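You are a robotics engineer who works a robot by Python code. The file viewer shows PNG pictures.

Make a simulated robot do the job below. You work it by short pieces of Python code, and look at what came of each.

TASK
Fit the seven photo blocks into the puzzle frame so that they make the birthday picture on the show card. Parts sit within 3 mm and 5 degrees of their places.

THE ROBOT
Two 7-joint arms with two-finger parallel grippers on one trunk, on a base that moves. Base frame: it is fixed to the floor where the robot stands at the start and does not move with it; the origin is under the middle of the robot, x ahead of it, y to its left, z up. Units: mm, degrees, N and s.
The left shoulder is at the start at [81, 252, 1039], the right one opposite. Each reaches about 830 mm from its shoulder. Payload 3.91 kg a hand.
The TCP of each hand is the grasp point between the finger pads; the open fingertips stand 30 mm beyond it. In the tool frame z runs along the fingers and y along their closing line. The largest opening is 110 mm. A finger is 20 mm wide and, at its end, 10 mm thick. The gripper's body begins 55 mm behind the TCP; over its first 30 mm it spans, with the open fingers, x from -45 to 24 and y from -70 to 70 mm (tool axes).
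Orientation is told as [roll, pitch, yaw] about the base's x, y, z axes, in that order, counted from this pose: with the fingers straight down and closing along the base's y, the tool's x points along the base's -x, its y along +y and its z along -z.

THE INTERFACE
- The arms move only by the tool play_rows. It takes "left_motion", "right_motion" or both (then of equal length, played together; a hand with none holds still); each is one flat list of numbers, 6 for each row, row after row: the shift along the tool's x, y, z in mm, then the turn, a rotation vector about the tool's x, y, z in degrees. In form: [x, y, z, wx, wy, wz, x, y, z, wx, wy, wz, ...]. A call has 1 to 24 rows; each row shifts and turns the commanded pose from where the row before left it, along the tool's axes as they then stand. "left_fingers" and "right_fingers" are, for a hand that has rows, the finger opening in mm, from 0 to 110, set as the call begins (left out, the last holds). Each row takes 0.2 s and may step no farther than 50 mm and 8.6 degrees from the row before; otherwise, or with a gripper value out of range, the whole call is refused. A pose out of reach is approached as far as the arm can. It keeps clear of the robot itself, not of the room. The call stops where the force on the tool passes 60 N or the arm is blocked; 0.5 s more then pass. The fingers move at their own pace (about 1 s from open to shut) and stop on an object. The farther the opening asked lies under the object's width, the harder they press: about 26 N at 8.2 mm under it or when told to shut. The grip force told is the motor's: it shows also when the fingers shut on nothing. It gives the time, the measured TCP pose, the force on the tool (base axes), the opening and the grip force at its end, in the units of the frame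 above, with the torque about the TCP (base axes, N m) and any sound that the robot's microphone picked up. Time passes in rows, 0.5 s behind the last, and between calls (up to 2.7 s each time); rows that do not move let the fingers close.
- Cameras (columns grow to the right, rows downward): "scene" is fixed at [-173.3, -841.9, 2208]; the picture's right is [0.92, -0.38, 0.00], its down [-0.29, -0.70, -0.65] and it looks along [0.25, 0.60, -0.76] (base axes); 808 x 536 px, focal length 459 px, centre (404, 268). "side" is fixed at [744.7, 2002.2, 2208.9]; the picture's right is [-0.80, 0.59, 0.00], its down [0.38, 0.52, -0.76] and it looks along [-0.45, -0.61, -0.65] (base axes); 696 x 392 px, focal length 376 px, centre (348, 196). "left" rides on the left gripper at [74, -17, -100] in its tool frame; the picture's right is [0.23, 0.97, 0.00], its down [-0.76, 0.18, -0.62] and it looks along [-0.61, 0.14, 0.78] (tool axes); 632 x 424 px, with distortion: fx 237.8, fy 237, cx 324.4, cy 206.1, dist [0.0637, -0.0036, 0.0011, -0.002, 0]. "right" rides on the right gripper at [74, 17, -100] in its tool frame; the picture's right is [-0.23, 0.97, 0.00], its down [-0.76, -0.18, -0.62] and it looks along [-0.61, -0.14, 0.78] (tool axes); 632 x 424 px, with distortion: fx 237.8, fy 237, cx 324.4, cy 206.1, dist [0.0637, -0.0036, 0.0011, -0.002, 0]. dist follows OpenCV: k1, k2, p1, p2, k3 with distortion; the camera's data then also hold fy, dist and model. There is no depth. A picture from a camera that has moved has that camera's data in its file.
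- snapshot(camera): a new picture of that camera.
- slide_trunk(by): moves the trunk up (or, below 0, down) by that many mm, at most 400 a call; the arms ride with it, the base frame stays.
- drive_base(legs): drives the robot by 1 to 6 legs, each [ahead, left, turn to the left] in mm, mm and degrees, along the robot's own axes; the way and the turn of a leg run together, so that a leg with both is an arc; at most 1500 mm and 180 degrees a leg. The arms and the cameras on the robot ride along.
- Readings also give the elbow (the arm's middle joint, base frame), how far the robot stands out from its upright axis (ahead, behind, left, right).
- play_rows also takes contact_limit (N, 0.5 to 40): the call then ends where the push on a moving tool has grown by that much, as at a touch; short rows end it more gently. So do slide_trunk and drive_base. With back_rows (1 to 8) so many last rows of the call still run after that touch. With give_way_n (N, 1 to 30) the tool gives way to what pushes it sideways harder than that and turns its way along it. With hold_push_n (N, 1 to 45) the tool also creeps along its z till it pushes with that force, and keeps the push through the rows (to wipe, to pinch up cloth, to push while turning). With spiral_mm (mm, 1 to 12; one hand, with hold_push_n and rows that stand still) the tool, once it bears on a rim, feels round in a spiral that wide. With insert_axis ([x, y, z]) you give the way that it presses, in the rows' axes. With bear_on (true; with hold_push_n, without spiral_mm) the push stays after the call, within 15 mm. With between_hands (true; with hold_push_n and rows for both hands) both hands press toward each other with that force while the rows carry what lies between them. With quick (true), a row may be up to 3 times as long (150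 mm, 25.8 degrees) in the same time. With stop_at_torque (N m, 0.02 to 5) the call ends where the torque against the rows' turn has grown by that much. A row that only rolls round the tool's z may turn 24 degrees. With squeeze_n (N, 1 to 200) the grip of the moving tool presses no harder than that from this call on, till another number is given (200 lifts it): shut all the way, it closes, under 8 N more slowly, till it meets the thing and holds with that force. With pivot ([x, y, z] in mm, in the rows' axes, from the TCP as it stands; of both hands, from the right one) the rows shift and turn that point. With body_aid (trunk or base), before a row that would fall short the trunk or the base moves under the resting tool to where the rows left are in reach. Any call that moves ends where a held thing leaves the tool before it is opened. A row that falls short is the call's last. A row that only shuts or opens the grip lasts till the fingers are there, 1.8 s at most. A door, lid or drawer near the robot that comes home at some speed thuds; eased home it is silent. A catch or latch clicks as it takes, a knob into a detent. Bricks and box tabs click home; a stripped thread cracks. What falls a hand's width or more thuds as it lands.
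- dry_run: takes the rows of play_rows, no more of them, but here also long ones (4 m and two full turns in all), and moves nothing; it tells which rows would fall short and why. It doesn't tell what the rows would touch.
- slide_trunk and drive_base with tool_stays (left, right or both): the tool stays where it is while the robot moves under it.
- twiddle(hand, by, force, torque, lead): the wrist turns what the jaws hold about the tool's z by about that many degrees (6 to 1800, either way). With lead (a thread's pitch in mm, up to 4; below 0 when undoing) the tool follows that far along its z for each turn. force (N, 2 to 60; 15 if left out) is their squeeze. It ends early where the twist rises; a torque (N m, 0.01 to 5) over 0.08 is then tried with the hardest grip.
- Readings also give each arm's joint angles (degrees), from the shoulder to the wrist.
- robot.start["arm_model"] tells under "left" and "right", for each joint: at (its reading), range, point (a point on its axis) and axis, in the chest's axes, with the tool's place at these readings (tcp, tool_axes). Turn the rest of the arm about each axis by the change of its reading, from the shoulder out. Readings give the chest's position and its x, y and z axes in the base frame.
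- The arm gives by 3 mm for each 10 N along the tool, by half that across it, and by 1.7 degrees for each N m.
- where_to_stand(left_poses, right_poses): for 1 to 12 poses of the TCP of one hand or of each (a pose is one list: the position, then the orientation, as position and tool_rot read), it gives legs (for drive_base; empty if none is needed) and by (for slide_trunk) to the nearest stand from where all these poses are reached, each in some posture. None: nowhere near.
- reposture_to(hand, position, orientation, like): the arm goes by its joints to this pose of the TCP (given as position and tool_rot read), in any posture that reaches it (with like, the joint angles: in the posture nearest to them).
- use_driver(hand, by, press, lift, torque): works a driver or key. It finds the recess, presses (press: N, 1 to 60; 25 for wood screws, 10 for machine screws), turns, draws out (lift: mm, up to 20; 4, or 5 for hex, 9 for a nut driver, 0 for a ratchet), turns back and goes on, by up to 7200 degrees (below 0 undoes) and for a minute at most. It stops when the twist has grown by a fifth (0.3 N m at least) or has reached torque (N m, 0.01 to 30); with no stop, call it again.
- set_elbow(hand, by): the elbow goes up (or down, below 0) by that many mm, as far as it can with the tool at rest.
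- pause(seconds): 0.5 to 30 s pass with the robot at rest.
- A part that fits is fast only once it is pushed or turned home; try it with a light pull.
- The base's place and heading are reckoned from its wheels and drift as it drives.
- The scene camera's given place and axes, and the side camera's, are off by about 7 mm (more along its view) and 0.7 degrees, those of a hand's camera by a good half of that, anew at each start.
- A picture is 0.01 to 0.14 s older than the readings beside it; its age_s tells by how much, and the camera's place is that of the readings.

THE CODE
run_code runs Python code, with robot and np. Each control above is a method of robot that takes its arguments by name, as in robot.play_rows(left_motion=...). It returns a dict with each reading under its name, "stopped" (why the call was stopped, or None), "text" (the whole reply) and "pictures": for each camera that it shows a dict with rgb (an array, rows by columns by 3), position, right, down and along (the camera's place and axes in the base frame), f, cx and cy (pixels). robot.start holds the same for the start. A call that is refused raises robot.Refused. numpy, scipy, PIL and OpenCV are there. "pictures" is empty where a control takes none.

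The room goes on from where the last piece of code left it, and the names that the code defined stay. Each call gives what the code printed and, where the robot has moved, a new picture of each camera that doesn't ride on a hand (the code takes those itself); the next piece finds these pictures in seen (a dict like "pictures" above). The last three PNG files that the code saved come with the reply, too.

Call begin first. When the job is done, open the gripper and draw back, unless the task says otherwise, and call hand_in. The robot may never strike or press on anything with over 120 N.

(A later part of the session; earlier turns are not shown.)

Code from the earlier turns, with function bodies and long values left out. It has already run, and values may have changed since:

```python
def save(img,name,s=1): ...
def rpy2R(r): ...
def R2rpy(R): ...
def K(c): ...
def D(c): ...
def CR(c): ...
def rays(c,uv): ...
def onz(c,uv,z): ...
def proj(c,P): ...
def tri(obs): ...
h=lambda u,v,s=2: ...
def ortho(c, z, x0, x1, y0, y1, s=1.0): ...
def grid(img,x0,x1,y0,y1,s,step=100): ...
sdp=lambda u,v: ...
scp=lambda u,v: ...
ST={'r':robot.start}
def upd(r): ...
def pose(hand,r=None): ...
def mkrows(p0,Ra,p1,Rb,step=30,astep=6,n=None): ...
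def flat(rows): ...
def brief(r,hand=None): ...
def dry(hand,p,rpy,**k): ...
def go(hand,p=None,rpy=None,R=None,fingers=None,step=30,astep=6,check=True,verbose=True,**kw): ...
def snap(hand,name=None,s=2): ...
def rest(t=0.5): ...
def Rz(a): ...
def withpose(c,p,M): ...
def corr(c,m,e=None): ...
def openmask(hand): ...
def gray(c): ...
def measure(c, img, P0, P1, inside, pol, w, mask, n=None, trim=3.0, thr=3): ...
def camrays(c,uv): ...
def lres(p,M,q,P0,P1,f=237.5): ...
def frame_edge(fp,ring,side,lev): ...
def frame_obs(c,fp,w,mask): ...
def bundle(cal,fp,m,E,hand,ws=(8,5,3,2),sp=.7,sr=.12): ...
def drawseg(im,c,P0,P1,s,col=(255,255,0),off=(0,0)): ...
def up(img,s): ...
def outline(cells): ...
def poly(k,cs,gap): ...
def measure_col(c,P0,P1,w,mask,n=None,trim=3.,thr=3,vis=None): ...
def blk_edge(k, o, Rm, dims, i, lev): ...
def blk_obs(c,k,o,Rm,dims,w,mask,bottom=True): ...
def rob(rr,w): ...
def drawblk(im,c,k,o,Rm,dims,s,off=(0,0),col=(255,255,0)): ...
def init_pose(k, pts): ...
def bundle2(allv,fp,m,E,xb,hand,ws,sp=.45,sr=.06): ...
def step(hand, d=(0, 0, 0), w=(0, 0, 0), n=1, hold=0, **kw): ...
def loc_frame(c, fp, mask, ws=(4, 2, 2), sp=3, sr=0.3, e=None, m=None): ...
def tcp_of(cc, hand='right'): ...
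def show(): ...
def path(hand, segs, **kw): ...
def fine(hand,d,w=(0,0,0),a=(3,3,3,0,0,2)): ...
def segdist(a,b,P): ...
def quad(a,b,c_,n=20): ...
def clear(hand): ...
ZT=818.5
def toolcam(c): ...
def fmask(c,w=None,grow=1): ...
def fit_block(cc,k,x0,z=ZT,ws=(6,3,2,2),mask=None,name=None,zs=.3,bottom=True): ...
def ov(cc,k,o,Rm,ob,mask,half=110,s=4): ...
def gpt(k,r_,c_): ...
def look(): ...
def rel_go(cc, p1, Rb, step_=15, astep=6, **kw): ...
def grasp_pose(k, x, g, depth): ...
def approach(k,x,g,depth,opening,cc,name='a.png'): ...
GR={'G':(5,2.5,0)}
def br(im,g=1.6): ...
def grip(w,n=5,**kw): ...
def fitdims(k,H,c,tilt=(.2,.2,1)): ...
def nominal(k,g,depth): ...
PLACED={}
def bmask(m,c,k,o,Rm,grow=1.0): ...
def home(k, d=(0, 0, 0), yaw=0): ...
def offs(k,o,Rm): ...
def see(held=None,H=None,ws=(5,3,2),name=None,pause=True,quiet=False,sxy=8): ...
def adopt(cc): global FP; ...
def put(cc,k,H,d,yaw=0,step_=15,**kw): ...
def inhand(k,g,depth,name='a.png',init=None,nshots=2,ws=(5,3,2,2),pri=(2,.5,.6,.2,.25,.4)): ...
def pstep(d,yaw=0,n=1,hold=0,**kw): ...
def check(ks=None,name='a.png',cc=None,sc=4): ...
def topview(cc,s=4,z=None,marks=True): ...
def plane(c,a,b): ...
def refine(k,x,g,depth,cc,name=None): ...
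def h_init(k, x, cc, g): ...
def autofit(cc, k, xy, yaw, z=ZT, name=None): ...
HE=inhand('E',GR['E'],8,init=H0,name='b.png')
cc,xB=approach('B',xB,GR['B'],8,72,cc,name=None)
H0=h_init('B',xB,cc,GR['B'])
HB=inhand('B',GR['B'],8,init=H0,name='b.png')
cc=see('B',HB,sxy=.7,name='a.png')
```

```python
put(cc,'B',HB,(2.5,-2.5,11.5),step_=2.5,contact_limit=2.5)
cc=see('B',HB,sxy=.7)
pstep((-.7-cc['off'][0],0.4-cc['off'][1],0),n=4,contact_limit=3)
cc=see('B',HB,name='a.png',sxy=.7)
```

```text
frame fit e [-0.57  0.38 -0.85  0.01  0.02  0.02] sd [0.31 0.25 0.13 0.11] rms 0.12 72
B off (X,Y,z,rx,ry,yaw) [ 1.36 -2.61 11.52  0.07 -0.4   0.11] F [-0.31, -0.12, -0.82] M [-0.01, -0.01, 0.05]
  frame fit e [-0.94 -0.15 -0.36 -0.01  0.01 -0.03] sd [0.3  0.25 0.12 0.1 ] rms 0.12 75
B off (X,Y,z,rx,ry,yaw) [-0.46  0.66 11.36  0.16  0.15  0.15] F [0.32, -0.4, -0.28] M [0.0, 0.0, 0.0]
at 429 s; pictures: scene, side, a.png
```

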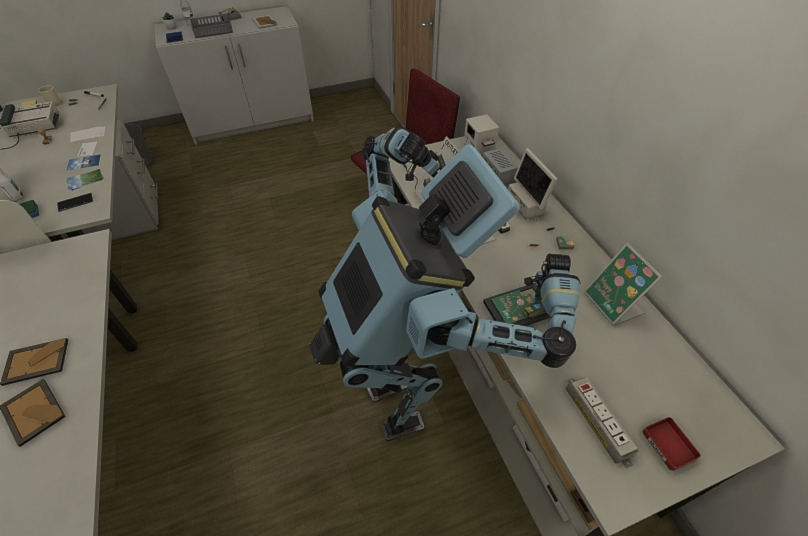

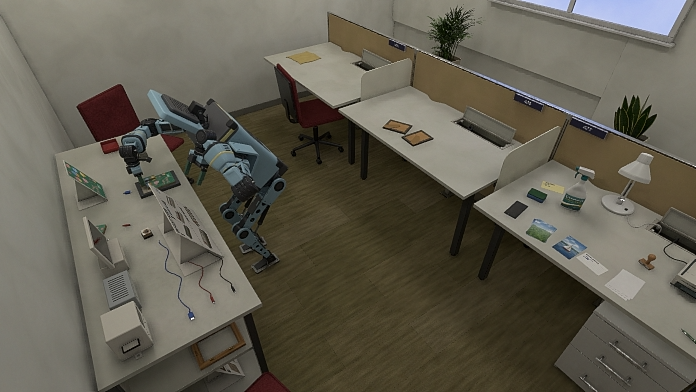

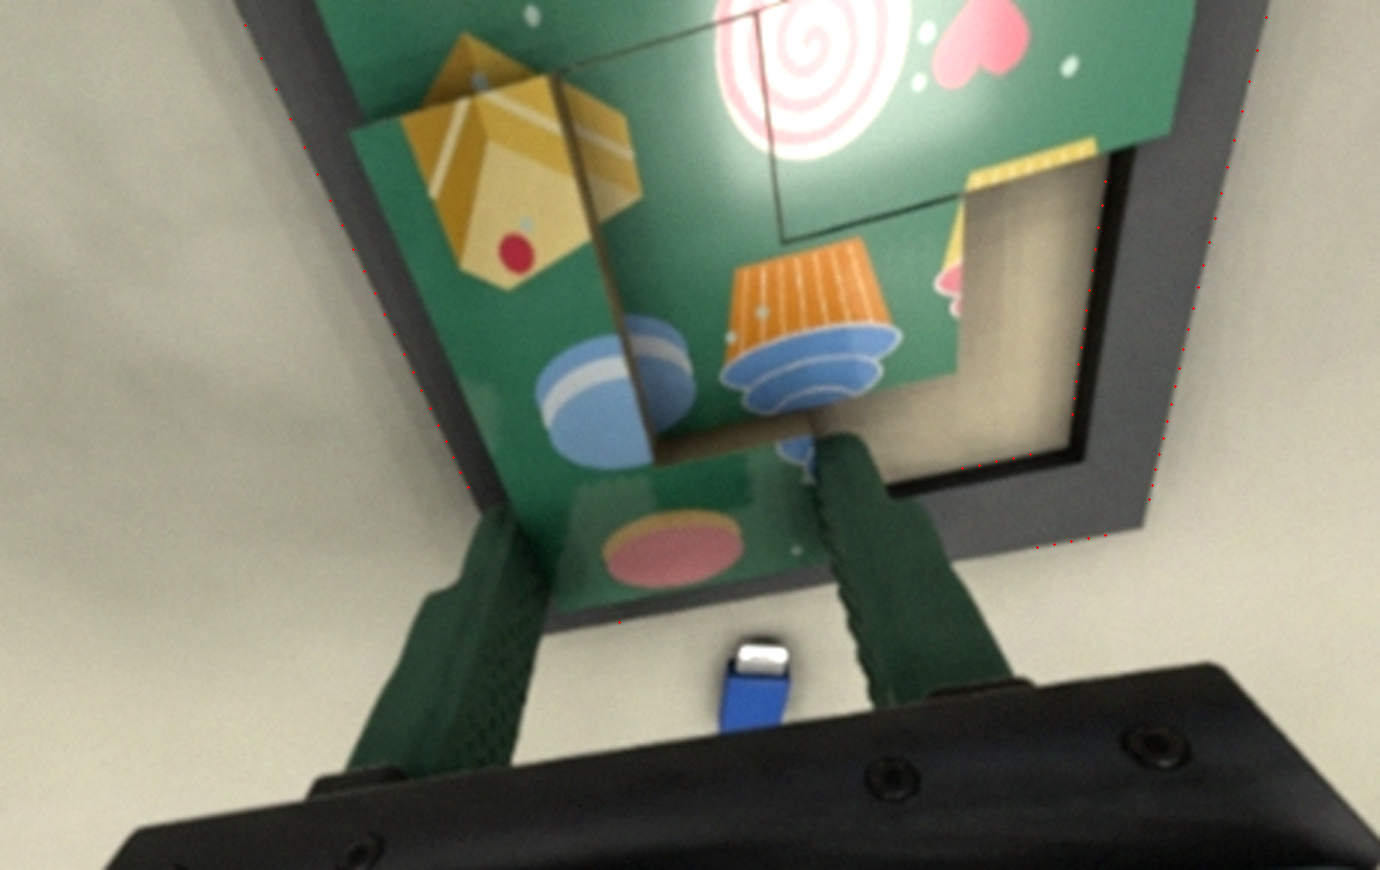

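```python
pstep((0,0,2-cc['off'][2]),n=7,contact_limit=3)
cc=see('B',HB,sxy=.7)
if cc['off'][2]<4:
    pstep((0,-1.0-cc['off'][1],0),n=2,contact_limit=3)
    cc=see('B',HB,sxy=.7)
    pstep((0,0,-3),n=4,contact_limit=3)
    cc=see('B',HB,name='a.png',sxy=.7)
```

```text
frame fit e [-1.15  0.51 -0.9   0.01  0.02 -0.05] sd [0.26 0.24 0.11 0.08] rms 0.15 92
B off (X,Y,z,rx,ry,yaw) [-0.01  0.75  2.17  0.12  0.12  0.14] F [-0.56, -0.35, -0.66] M [-0.01, -0.05, 0.01]
  frame fit e [-1.08 -0.31 -0.28 -0.02  0.02  0.06] sd [0.27 0.24 0.11 0.08] rms 0.12 90
B off (X,Y,z,rx,ry,yaw) [-0.45 -1.05  2.97  0.22  0.09  0.06] F [0.36, 0.74, -0.12] M [-0.01, -0.02, -0.04]
  frame fit e [ 0.42 -0.4   0.08 -0.02 -0.06 -0.04] sd [0.26 0.24 0.11 0.08] rms 0.1 90
B off (X,Y,z,rx,ry,yaw) [-0.47 -0.87  0.02  0.12  0.16  0.14] F [-0.08, 0.26, -0.09] M [0.04, -0.02, -0.03]
at 434 s; pictures: scene, side, a.png
```

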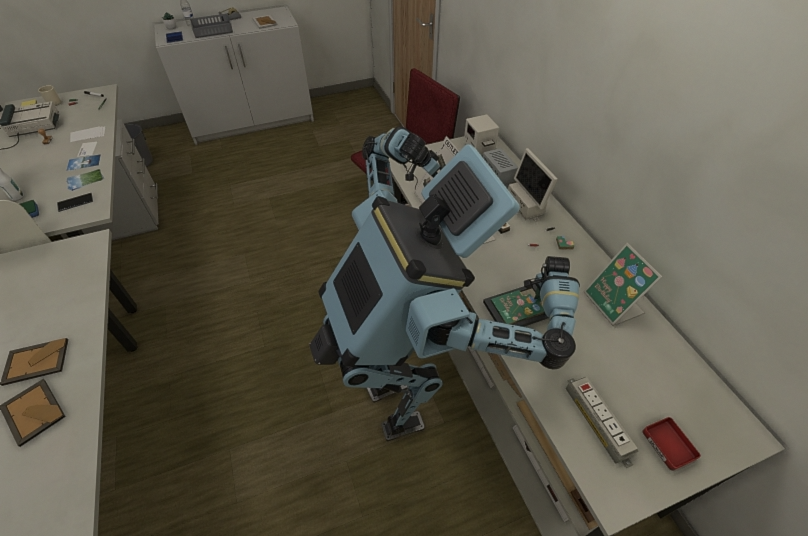

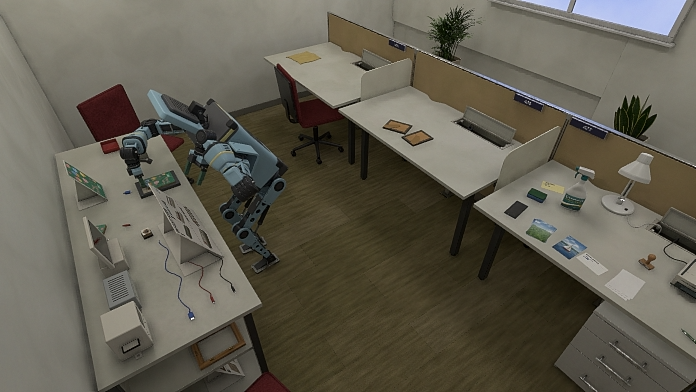

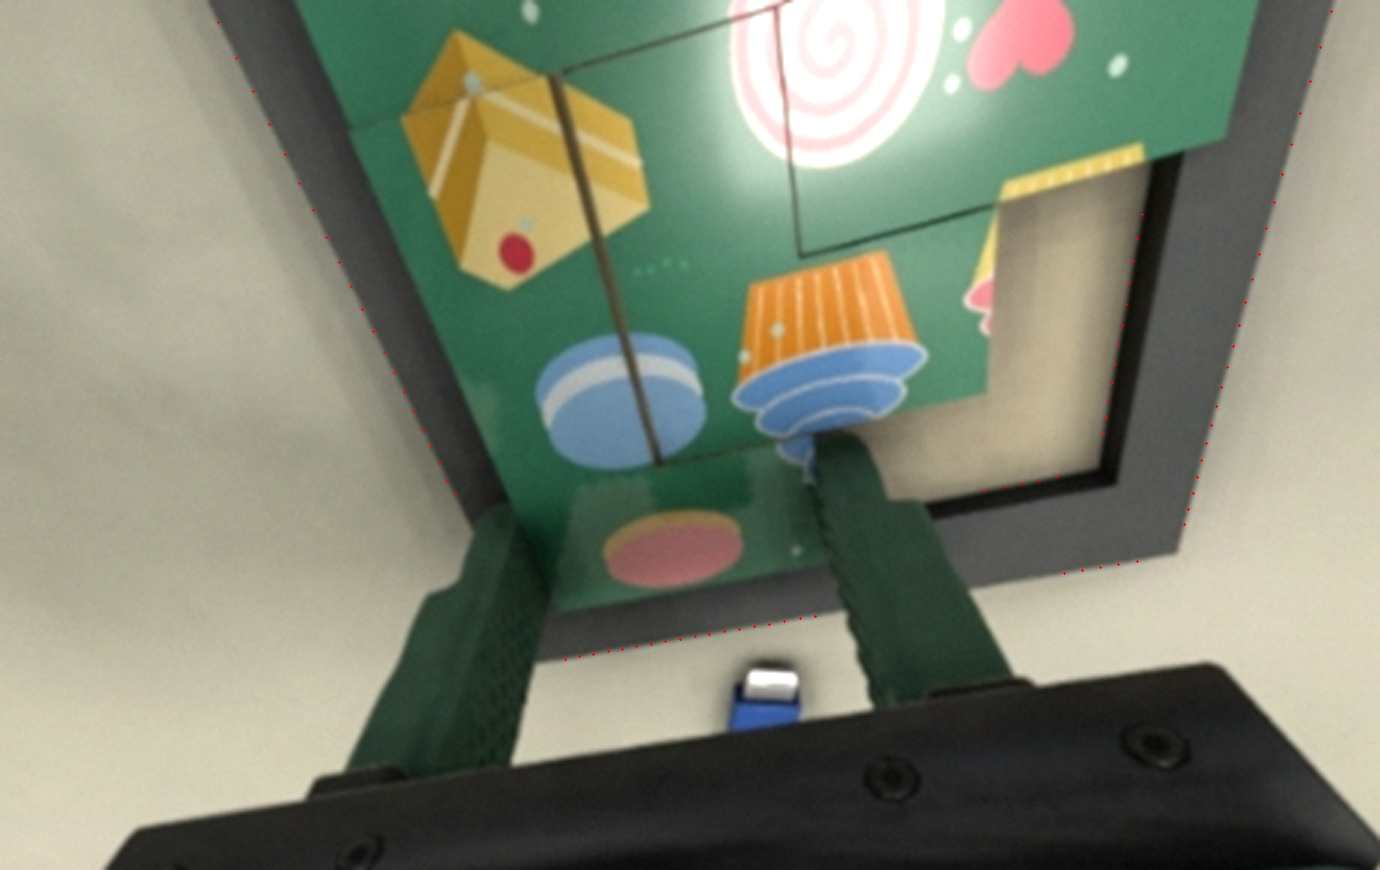

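```python
grip(70);rest()
step('right',(0,0,20),n=3)
PLACED['B']=(-.5,-.85,0)
go('right',[605,-75,912],[0,0,-1.8],fingers=110,verbose=False)
cc,out=check(['E','B'],name='b.png')
go('right',[735,0,950],[0,0,-25],fingers=80)
r=upd(robot.drive_base(legs=[[0,60,0],[0,0,41]],tool_stays='right'));brief(r)
```

```text
width 69.5 grip 0.0 F [-0.07, -0.15, -0.07] None
  frame fit e [ 0.02 -0.62 -0.11 -0.01 -0.05  0.  ] sd [0.42 0.31 0.16 0.05] rms 0.1 136
E pose [649.91 -83.06  -1.41 830.54] rms 0.39 n 61
   -> E [-0.32 -1.38 -0.11  0.41]
B pose [ 664.98 -115.46   -1.69  830.52] rms 0.28 n 83
   -> B [-1.67 -0.89 -0.13  0.14]
t=440.4 stop=None base=[165.4, 83.2, -1.0] chest=[225.2, 80.1, 1056.6]
 right p=[734.3, 2.0, 950.3] rot=[0.1, 0.5, -24.8] F=[0.5, 0.0, 0.0] w=79.7 g=0.1 elbow=[560.2, -245.0, 1074.0] q=[127.2, 16.9, -79.6, 78.0, -88.1, 102.2, -94.5]
t=448.1 stop=None base=[166.0, 141.4, 39.9] chest=[213.5, 184.4, 1053.8]
 left p=[189.5, 603.7, 1122.4] rot=[0.1, -34.9, 51.1] F=[0.5, 0.1, -0.4] w=110.2 g=0.0 elbow=[-80.6, 682.0, 1111.0] q=[154.3, 76.4, -57.3, 140.5, -69.6, 114.8, -104.2]
 right p=[735.0, 4.3, 947.6] rot=[0.1, 0.2, -24.5] F=[0.1, -0.3, -0.2] w=79.7 g=0.1 elbow=[595.0, -259.1, 1057.0] q=[123.2, 96.3, -71.9, 122.6, -79.8, 105.0, -87.8]
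at 448 s; pictures: scene, side, b.png
```

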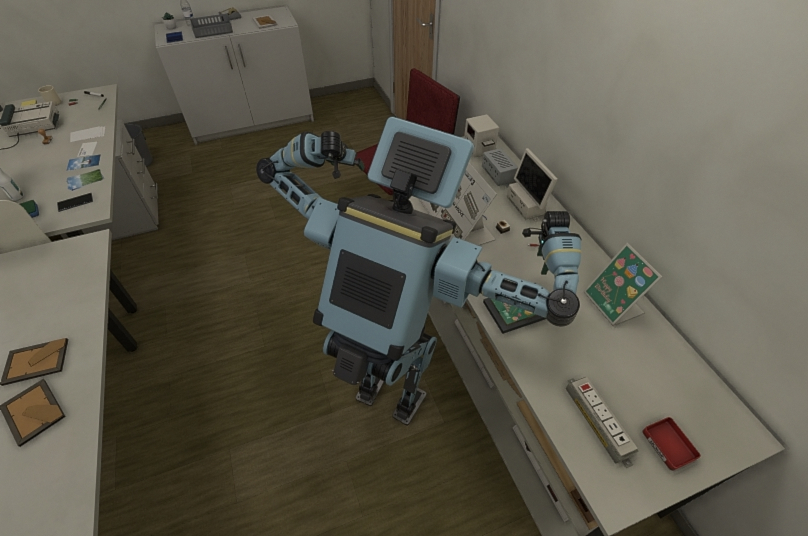

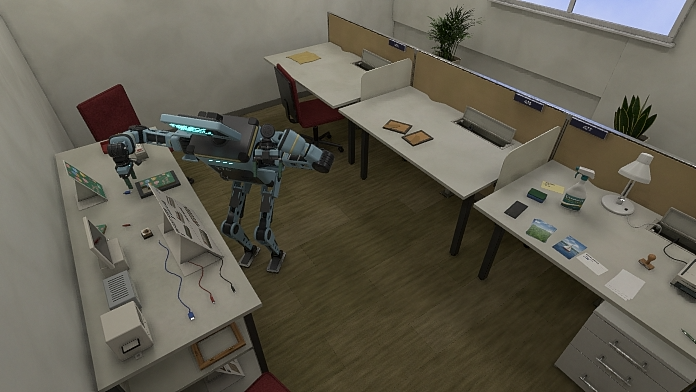

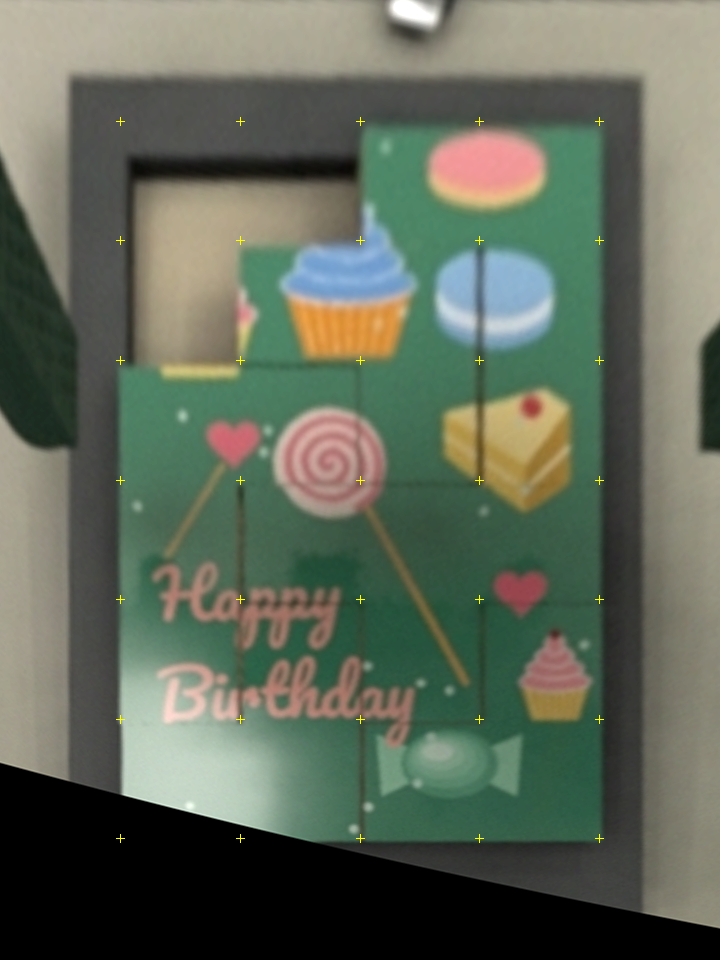

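```python
PLACED['B']=(-1.0,-.85,0)
go('right',[860,110,935],[0,0,-25]);clear('right')
go('right',[945,140,905],[0,0,-25],step=15,contact_limit=10);clear('right')
cc=look();xF=autofit(cc,'F',(962,140),157,name='a.png')
```

```text
t=449.7 stop=None base=[166.0, 141.4, 39.9] chest=[212.5, 182.7, 1053.5]
 right p=[860.2, 108.2, 935.8] rot=[-0.2, 0.1, -25.0] F=[-0.7, 0.0, -0.4] w=79.7 g=0.1 elbow=[690.1, -134.6, 1047.2] q=[123.5, 69.6, -75.5, 90.8, -89.7, 104.8, -93.7]
 axis distances (upper, fore, hand): {'outlet': [360, 264, 258], 'monitor': [525, 249, 222], 'show': [275, 223, 208]}
t=453.9 stop=None base=[166.0, 141.4, 39.9] chest=[212.6, 182.8, 1053.5]
 right p=[944.5, 140.6, 904.7] rot=[-0.1, 0.1, -25.1] F=[-0.5, -0.9, -1.1] w=79.7 g=0.1 elbow=[717.3, -57.8, 1043.6] q=[122.1, 55.7, -76.9, 63.2, -96.1, 100.4, -108.2]
 axis distances (upper, fore, hand): {'outlet': [325, 288, 308], 'monitor': [447, 181, 166], 'show': [250, 201, 227]}
coarse [966.2 138.8 158. ]
F pose [966.57 138.6  157.9  818.33] rms 0.17 n 103
at 454 s; pictures: scene, side, a.png
```

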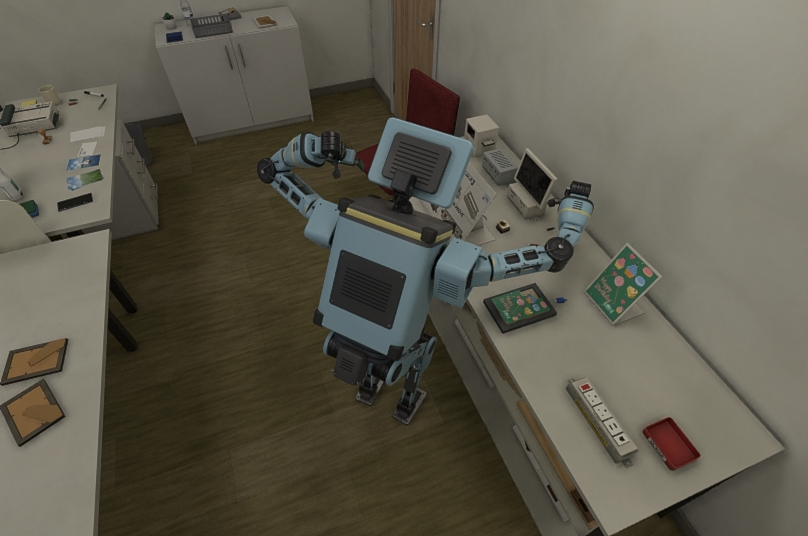

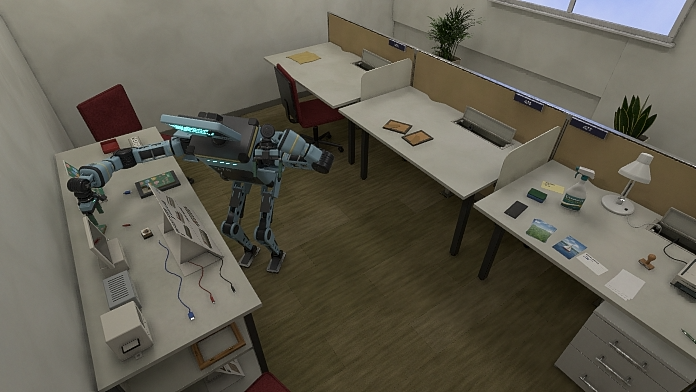

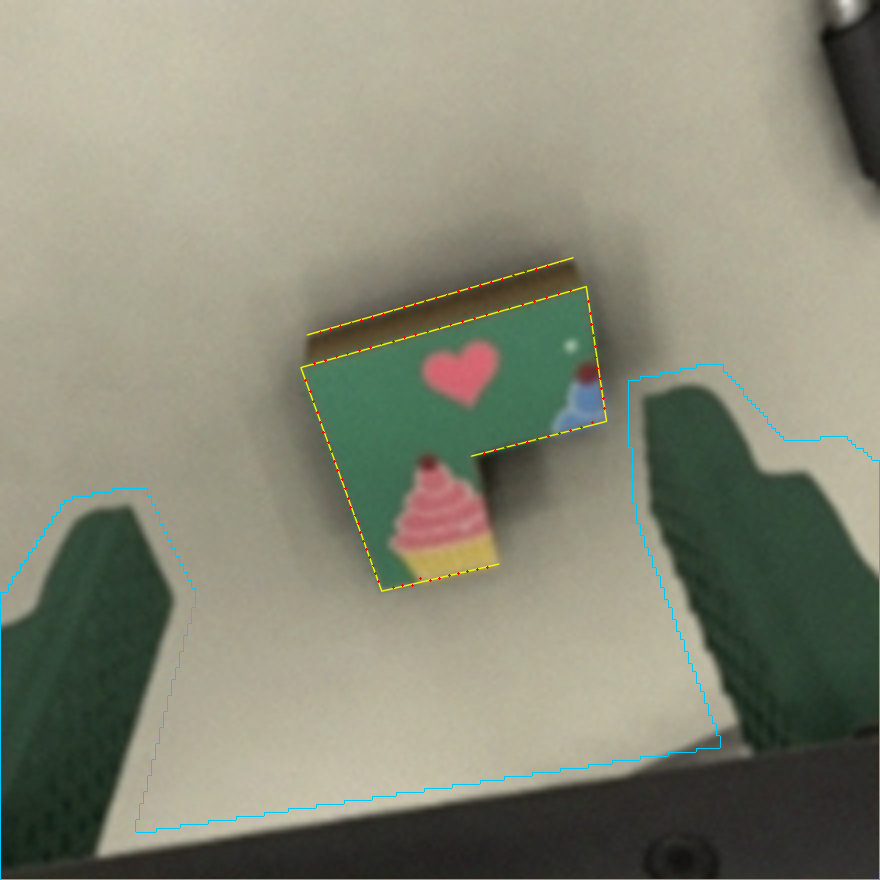

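```python
g=(0,.5,180)
cc,xF=approach('F',xF,g,10,74,cc,name=None);clear('right')
grip(48)
step('right',(0,0,10),n=3);step('right',(-20,-5,70),n=6)
HF=inhand('F',g,10,name='b.png')
go('right',[750,40,945],[0,0,-40]);clear('right')
r=upd(robot.drive_base(legs=[[0,0,-41]],tool_stays='right'));brief(r)
r=upd(robot.drive_base(legs=[[0,-50,0]],tool_stays='right'));brief(r)
```

```text
F pose [966.4  138.31 157.97 817.79] rms 0.19 n 102
F pose [966.68 137.85 157.9  817.71] rms 0.19 n 104
error in tool axes [-0.03  0.88 -0.25] [ 0.21 -0.14 -0.03]
t=459.5 stop=None base=[166.0, 141.4, 39.9] chest=[212.5, 182.8, 1053.5]
 right p=[957.9, 145.4, 837.1] rot=[0.2, 0.1, -22.1] F=[-0.6, 1.0, 0.1] w=74.5 g=0.0 elbow=[716.9, -46.6, 1016.3] q=[115.4, 53.5, -77.7, 58.3, -97.0, 92.4, -113.6]
 axis distances (upper, fore, hand): {'outlet': [317, 291, 321], 'monitor': [435, 163, 161], 'show': [241, 188, 231]}
width 58.4 grip 25.9 F [0.05, -0.04, 0.19] None
in hand off [-0.6  -0.26  0.6   0.07  0.23 -0.18] sd [0.24 0.2  0.38 0.19 0.21 0.23] rms 0.23 86
t=466.1 stop=None base=[166.0, 141.4, 39.9] chest=[213.0, 184.2, 1055.5]
 right p=[749.7, 39.5, 943.4] rot=[0.0, -0.1, -39.6] F=[-0.2, 0.4, -1.1] w=58.4 g=25.6 elbow=[627.1, -230.3, 1053.9] q=[118.5, 89.2, -68.5, 119.3, -81.7, 104.5, -69.3]
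 axis distances (upper, fore, hand): {'outlet': [368, 264, 257], 'monitor': [627, 365, 339], 'show': [335, 281, 218]}
t=472.3 stop=None base=[162.9, 148.2, -1.0] chest=[229.0, 141.7, 1050.9]
 left p=[485.4, 473.0, 1122.3] rot=[0.3, -35.0, 9.8] F=[-0.6, 0.4, -0.3] w=110.2 g=0.1 elbow=[336.3, 705.6, 1109.2] q=[154.9, 75.8, -57.0, 139.9, -69.2, 115.4, -104.1]
 right p=[750.5, 38.8, 944.1] rot=[-0.5, 0.0, -39.8] F=[0.9, -0.9, -0.6] w=58.4 g=25.9 elbow=[562.0, -194.7, 1062.2] q=[126.3, 18.6, -77.4, 76.3, -90.5, 104.0, -83.2]
t=474.1 stop=None base=[163.7, 94.1, -1.3] chest=[227.0, 91.8, 1050.7]
 left p=[483.6, 422.9, 1122.0] rot=[0.2, -35.0, 9.8] F=[0.2, 0.9, -0.2] w=110.2 g=0.0 elbow=[337.7, 659.6, 1110.3] q=[154.9, 75.8, -57.0, 139.9, -69.2, 115.5, -104.1]
 right p=[748.8, 37.9, 944.4] rot=[-0.3, 0.1, -39.9] F=[0.0, 0.3, 0.4] w=58.4 g=26.0 elbow=[567.9, -200.7, 1065.5] q=[126.9, 11.1, -77.9, 70.7, -91.0, 103.4, -81.3]
at 474 s; pictures: scene, side, b.png
```

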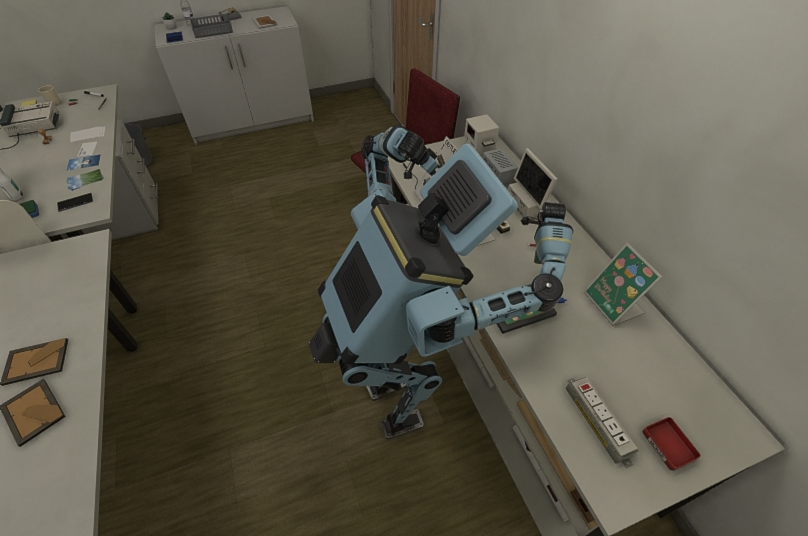

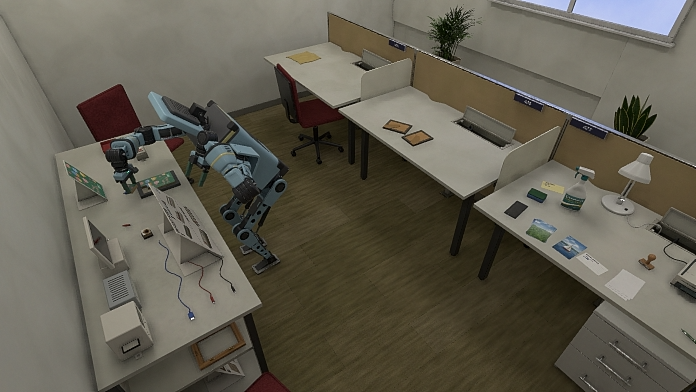

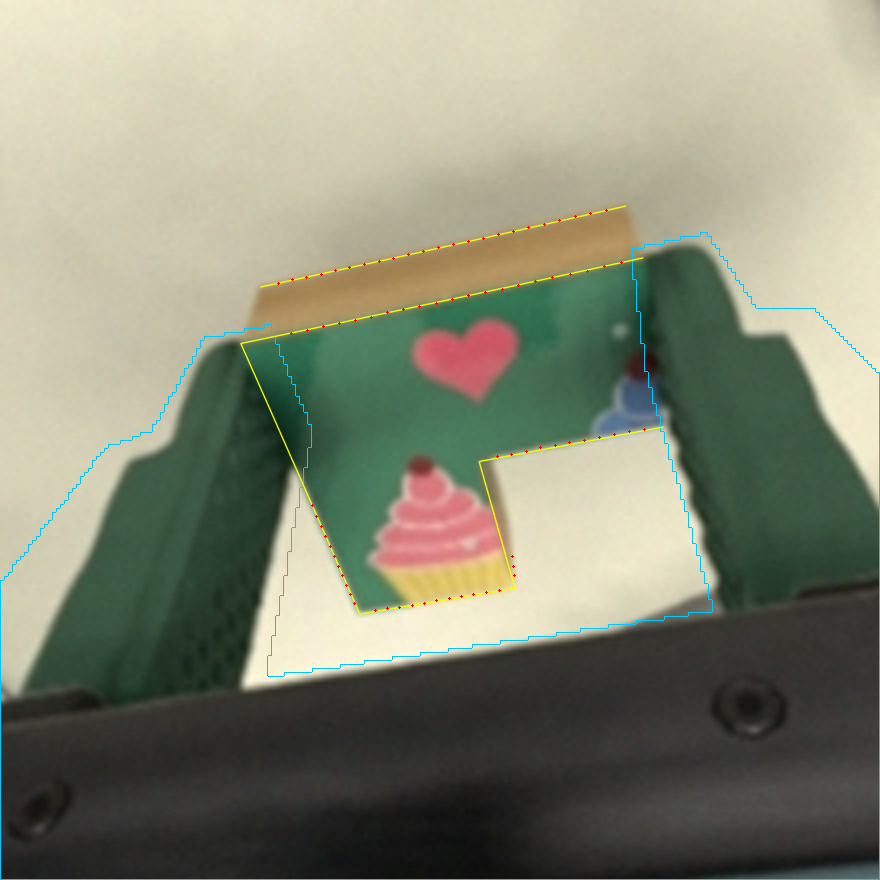

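```python
go('right',[700,70,920],[0,0,-110],verbose=False)
go('right',[670,90,890],[0,0,-181.8]);clear('right')
cc=look();save(br(cc['rgb']),'b.png',1.5)
p,Rt=tcp_of(cc);o=p+Rt@HF[0];print(o)
step('right',(0,0,ZT+4-o[2]),n=8,contact_limit=3)
step('right',(0,0,-6),n=6,contact_limit=2.5);brief(ST['r'],'right')
grip(76);rest()
step('right',(0,0,50),n=4)
go('right',[660,70,900],[0,0,-90],fingers=80,verbose=False)
go('right',[665,90,890],[0,0,-1.8],verbose=False);clear('right')
cc=look();xF=autofit(cc,'F',(660,95),-2,name='a.png')
```

```text
t=479.7 stop=None base=[163.7, 93.9, -1.3] chest=[226.6, 92.0, 1050.5]
 right p=[671.0, 88.8, 888.2] rot=[-0.2, 0.1, 178.0] F=[-0.1, -0.2, -0.7] w=58.4 g=26.3 elbow=[570.0, -202.3, 1051.3] q=[124.6, 11.0, -84.6, 88.5, -89.1, 95.5, 78.4]
 axis distances (upper, fore, hand): {'outlet': [493, 197, 196], 'monitor': [650, 379, 354], 'show': [386, 341, 287]}
[660.52537381  95.52722404 869.87111021]
t=484.1 stop=None base=[163.7, 93.8, -1.3] chest=[226.5, 92.0, 1050.5]
 right p=[671.0, 89.4, 837.8] rot=[-0.1, 0.0, 178.3] F=[0.4, 0.0, 0.3] w=58.4 g=26.5 elbow=[569.3, -201.1, 1018.3] q=[120.1, 11.2, -87.7, 89.0, -93.5, 91.4, 78.2]
width 76.6 grip 0.1 F [0.16, 0.04, 0.16] None
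 axis distances (upper, fore, hand): {'outlet': [497, 194, 194], 'monitor': [653, 383, 358], 'show': [384, 345, 293]}
coarse [661.2  94.2  -1. ]
F pose [661.41  94.28  -1.58 817.85] rms 0.16 n 103
at 495 s; pictures: scene, side, b.png, a.png
```

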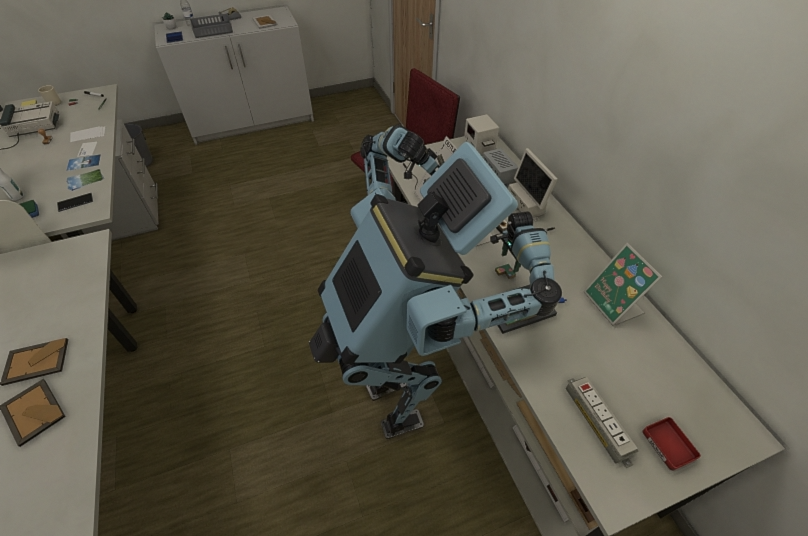

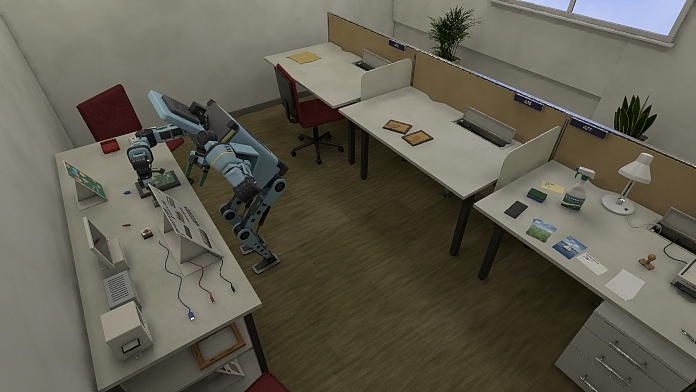

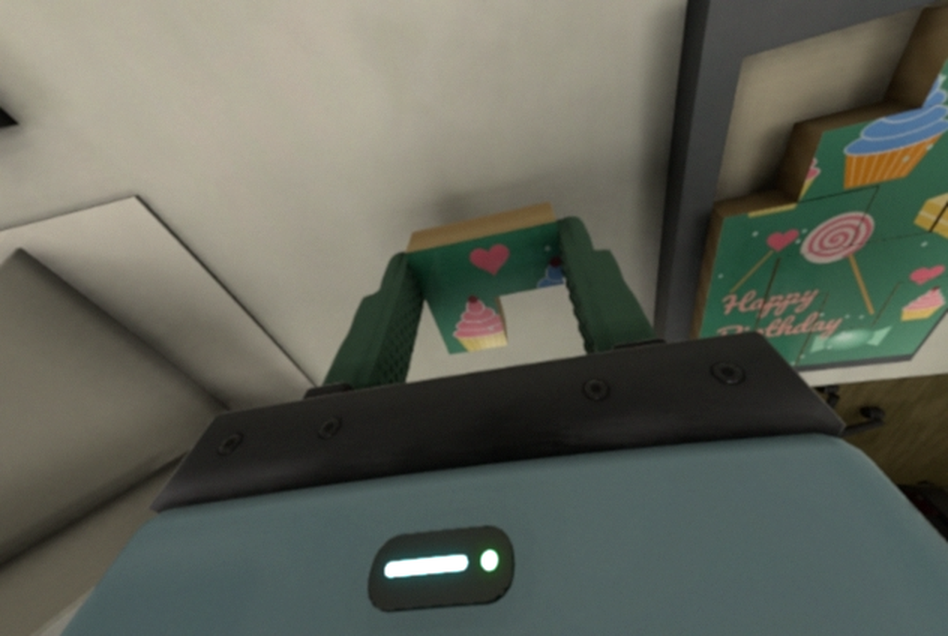

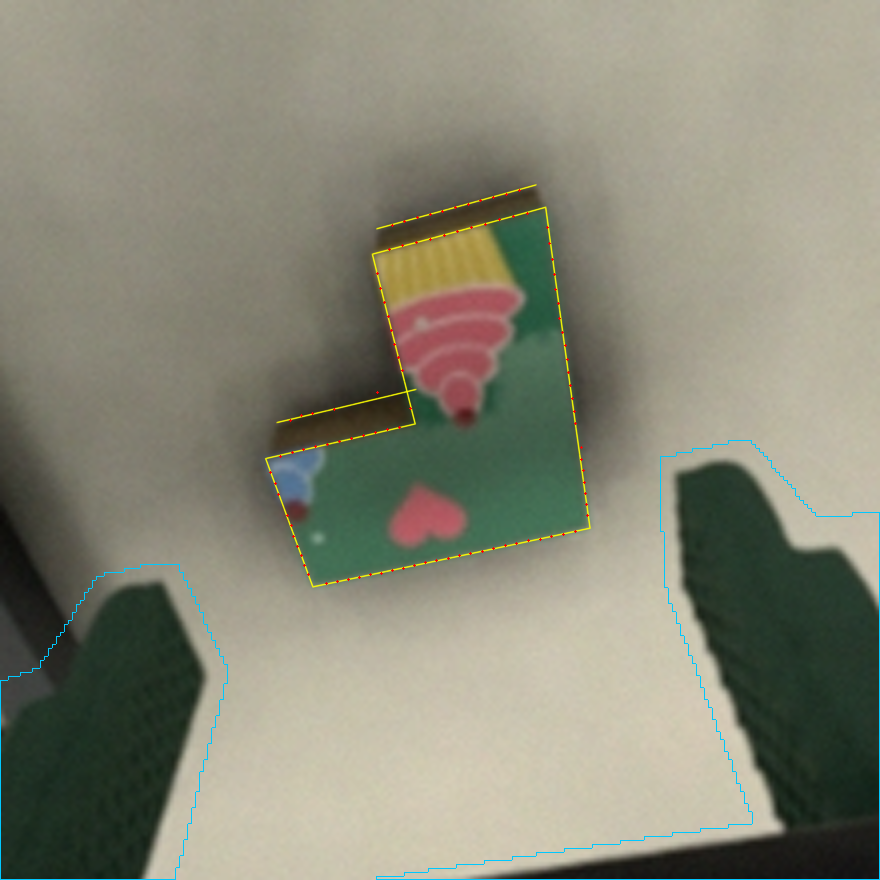

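```python
GR['F']=(0.06,.5,0)
cc,xF=approach('F',xF,GR['F'],4.5,72,cc,name=None)
H0=h_init('F',xF,cc,GR['F'])
```

```text
F pose [661.03  95.03  -1.55 818.14] rms 0.17 n 104
F pose [662.23  94.94  -1.72 817.2 ] rms 0.19 n 97
error in tool axes [-0.25 -1.09 -0.51] [0.07 0.24 0.17]
t=498.9 stop=None base=[163.7, 93.8, -1.3] chest=[225.0, 91.5, 1057.4]
 right p=[668.4, 90.8, 842.3] rot=[-0.1, -0.2, -1.5] F=[-0.6, -0.5, 0.9] w=72.6 g=0.0 elbow=[567.5, -200.0, 1024.2] q=[119.0, 11.1, -87.2, 89.1, -94.4, 91.9, -101.7]
grip depth 5.01
at 499 s; pictures: scene, side
```

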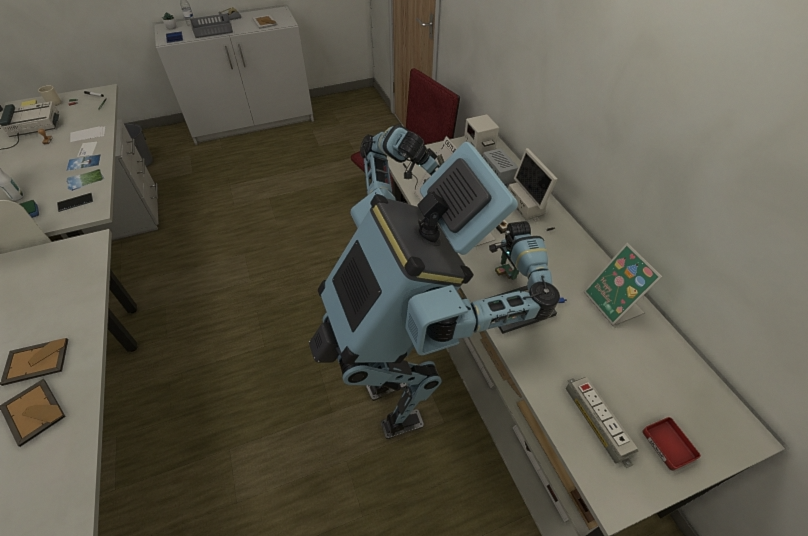

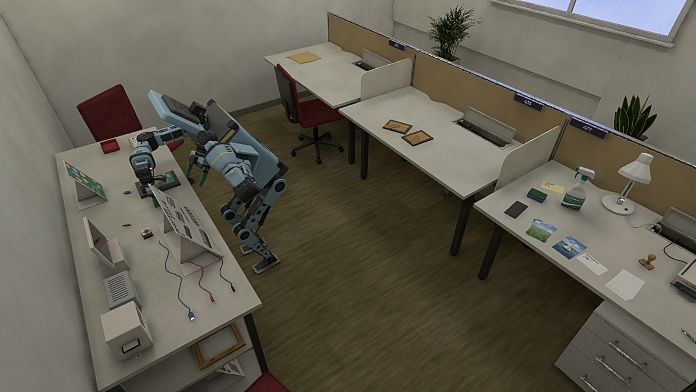

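```python
grip(48)
step('right',(0,0,5),n=3);rest(1.5)
HF=inhand('F',GR['F'],5,init=H0,name='a.png');brief(ST['r'],'right')
```

```text
width 58.9 grip 26.5 F [-0.18, -0.16, -0.05] None
in hand off [-0.03 -0.03  0.13 -0.01  0.06 -0.11] sd [0.14 0.1  0.29 0.19 0.21 0.21] rms 0.14 88
t=503.2 stop=None base=[163.7, 93.8, -1.3] chest=[225.0, 91.5, 1057.4]
 right p=[668.9, 89.8, 847.0] rot=[-0.1, -0.2, -1.5] F=[0.0, 0.6, -1.2] w=58.9 g=26.0 elbow=[570.5, -201.0, 1028.8] q=[119.4, 11.1, -86.9, 89.0, -94.0, 92.3, -101.8]
at 503 s; pictures: scene, side, a.png
```

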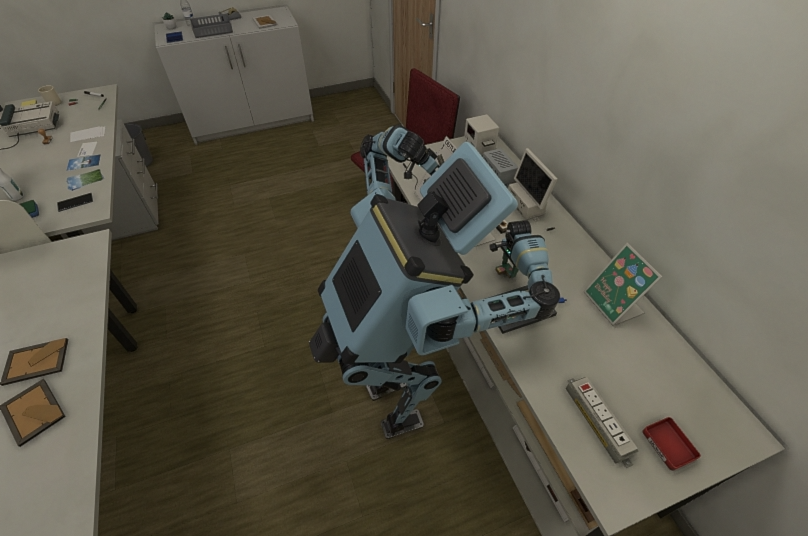

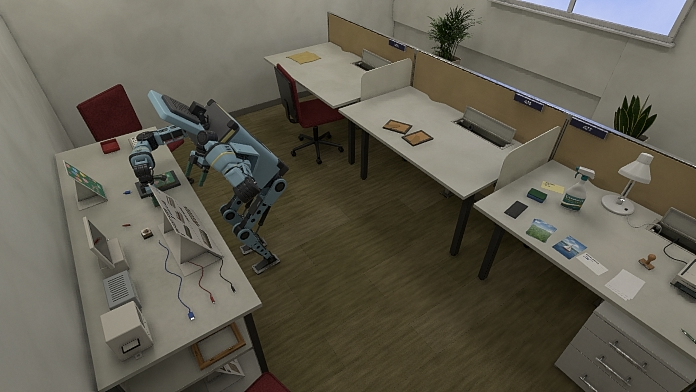

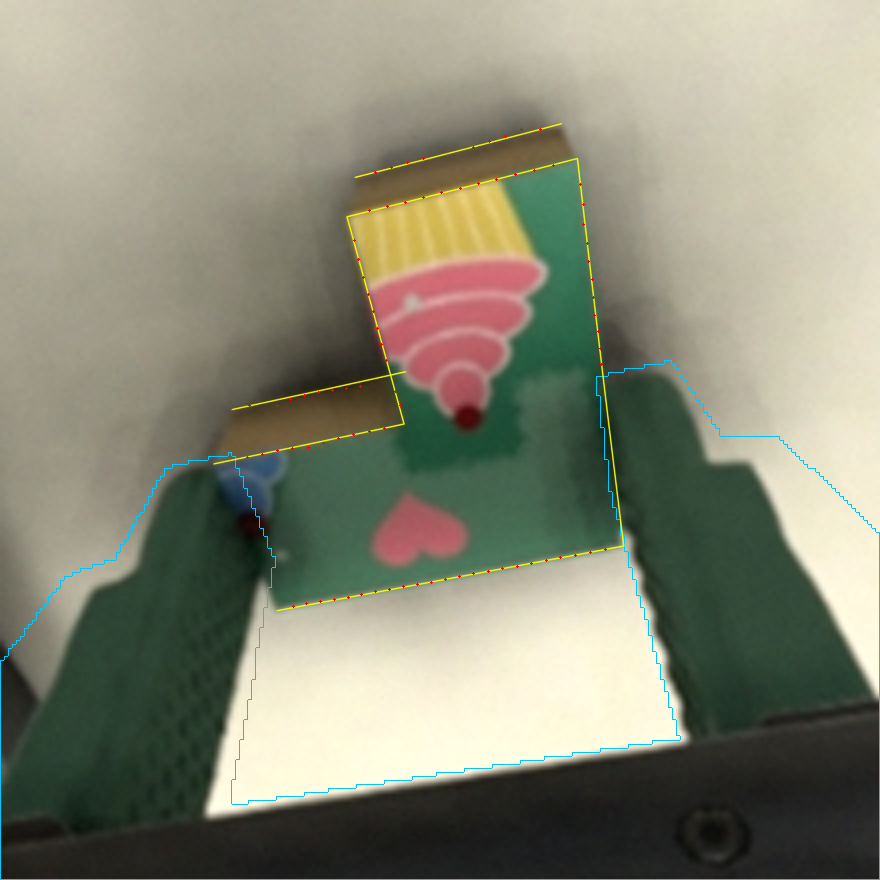

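```python
step('right',(0,0,50),n=6)
go('right',[670,-20,900],[0,0,-1.8],step=12)
cc=see('F',HF,ws=(12,8,5,3,2),name='a.png');adopt(cc)
cc=see('F',HF,pause=False)
save(topview(cc),'b.png')
```

```text
t=507.3 stop=None base=[163.7, 93.8, -1.3] chest=[225.1, 91.5, 1057.4]
 right p=[671.9, -20.2, 898.1] rot=[0.1, -0.1, -1.7] F=[1.2, -0.2, 0.1] w=58.9 g=26.2 elbow=[543.5, -297.6, 1045.7] q=[122.5, 28.4, -81.9, 100.2, -89.1, 97.6, -107.4]
  frame fit e [ 0.1   3.21  0.38 -0.01 -0.    0.49] sd [8.   0.4  0.26 0.23] rms 0.11 28
F off (X,Y,z,rx,ry,yaw) [-19.82  30.48  44.87   0.04   0.27   0.61] F [0.19, 0.32, -0.78] M [-0.04, -0.03, 0.0]
frame now [614.78 -78.98  -2.32]
  frame fit e [ 0.    0.01  0.38 -0.02 -0.    0.03] sd [7.99 0.45 0.27 0.23] rms 0.1 26
F off (X,Y,z,rx,ry,yaw) [-19.82  30.51  44.87   0.04   0.27   0.64] F [0.19, 0.32, -0.78] M [-0.04, -0.03, 0.0]
at 508 s; pictures: scene, side, a.png, b.png
```

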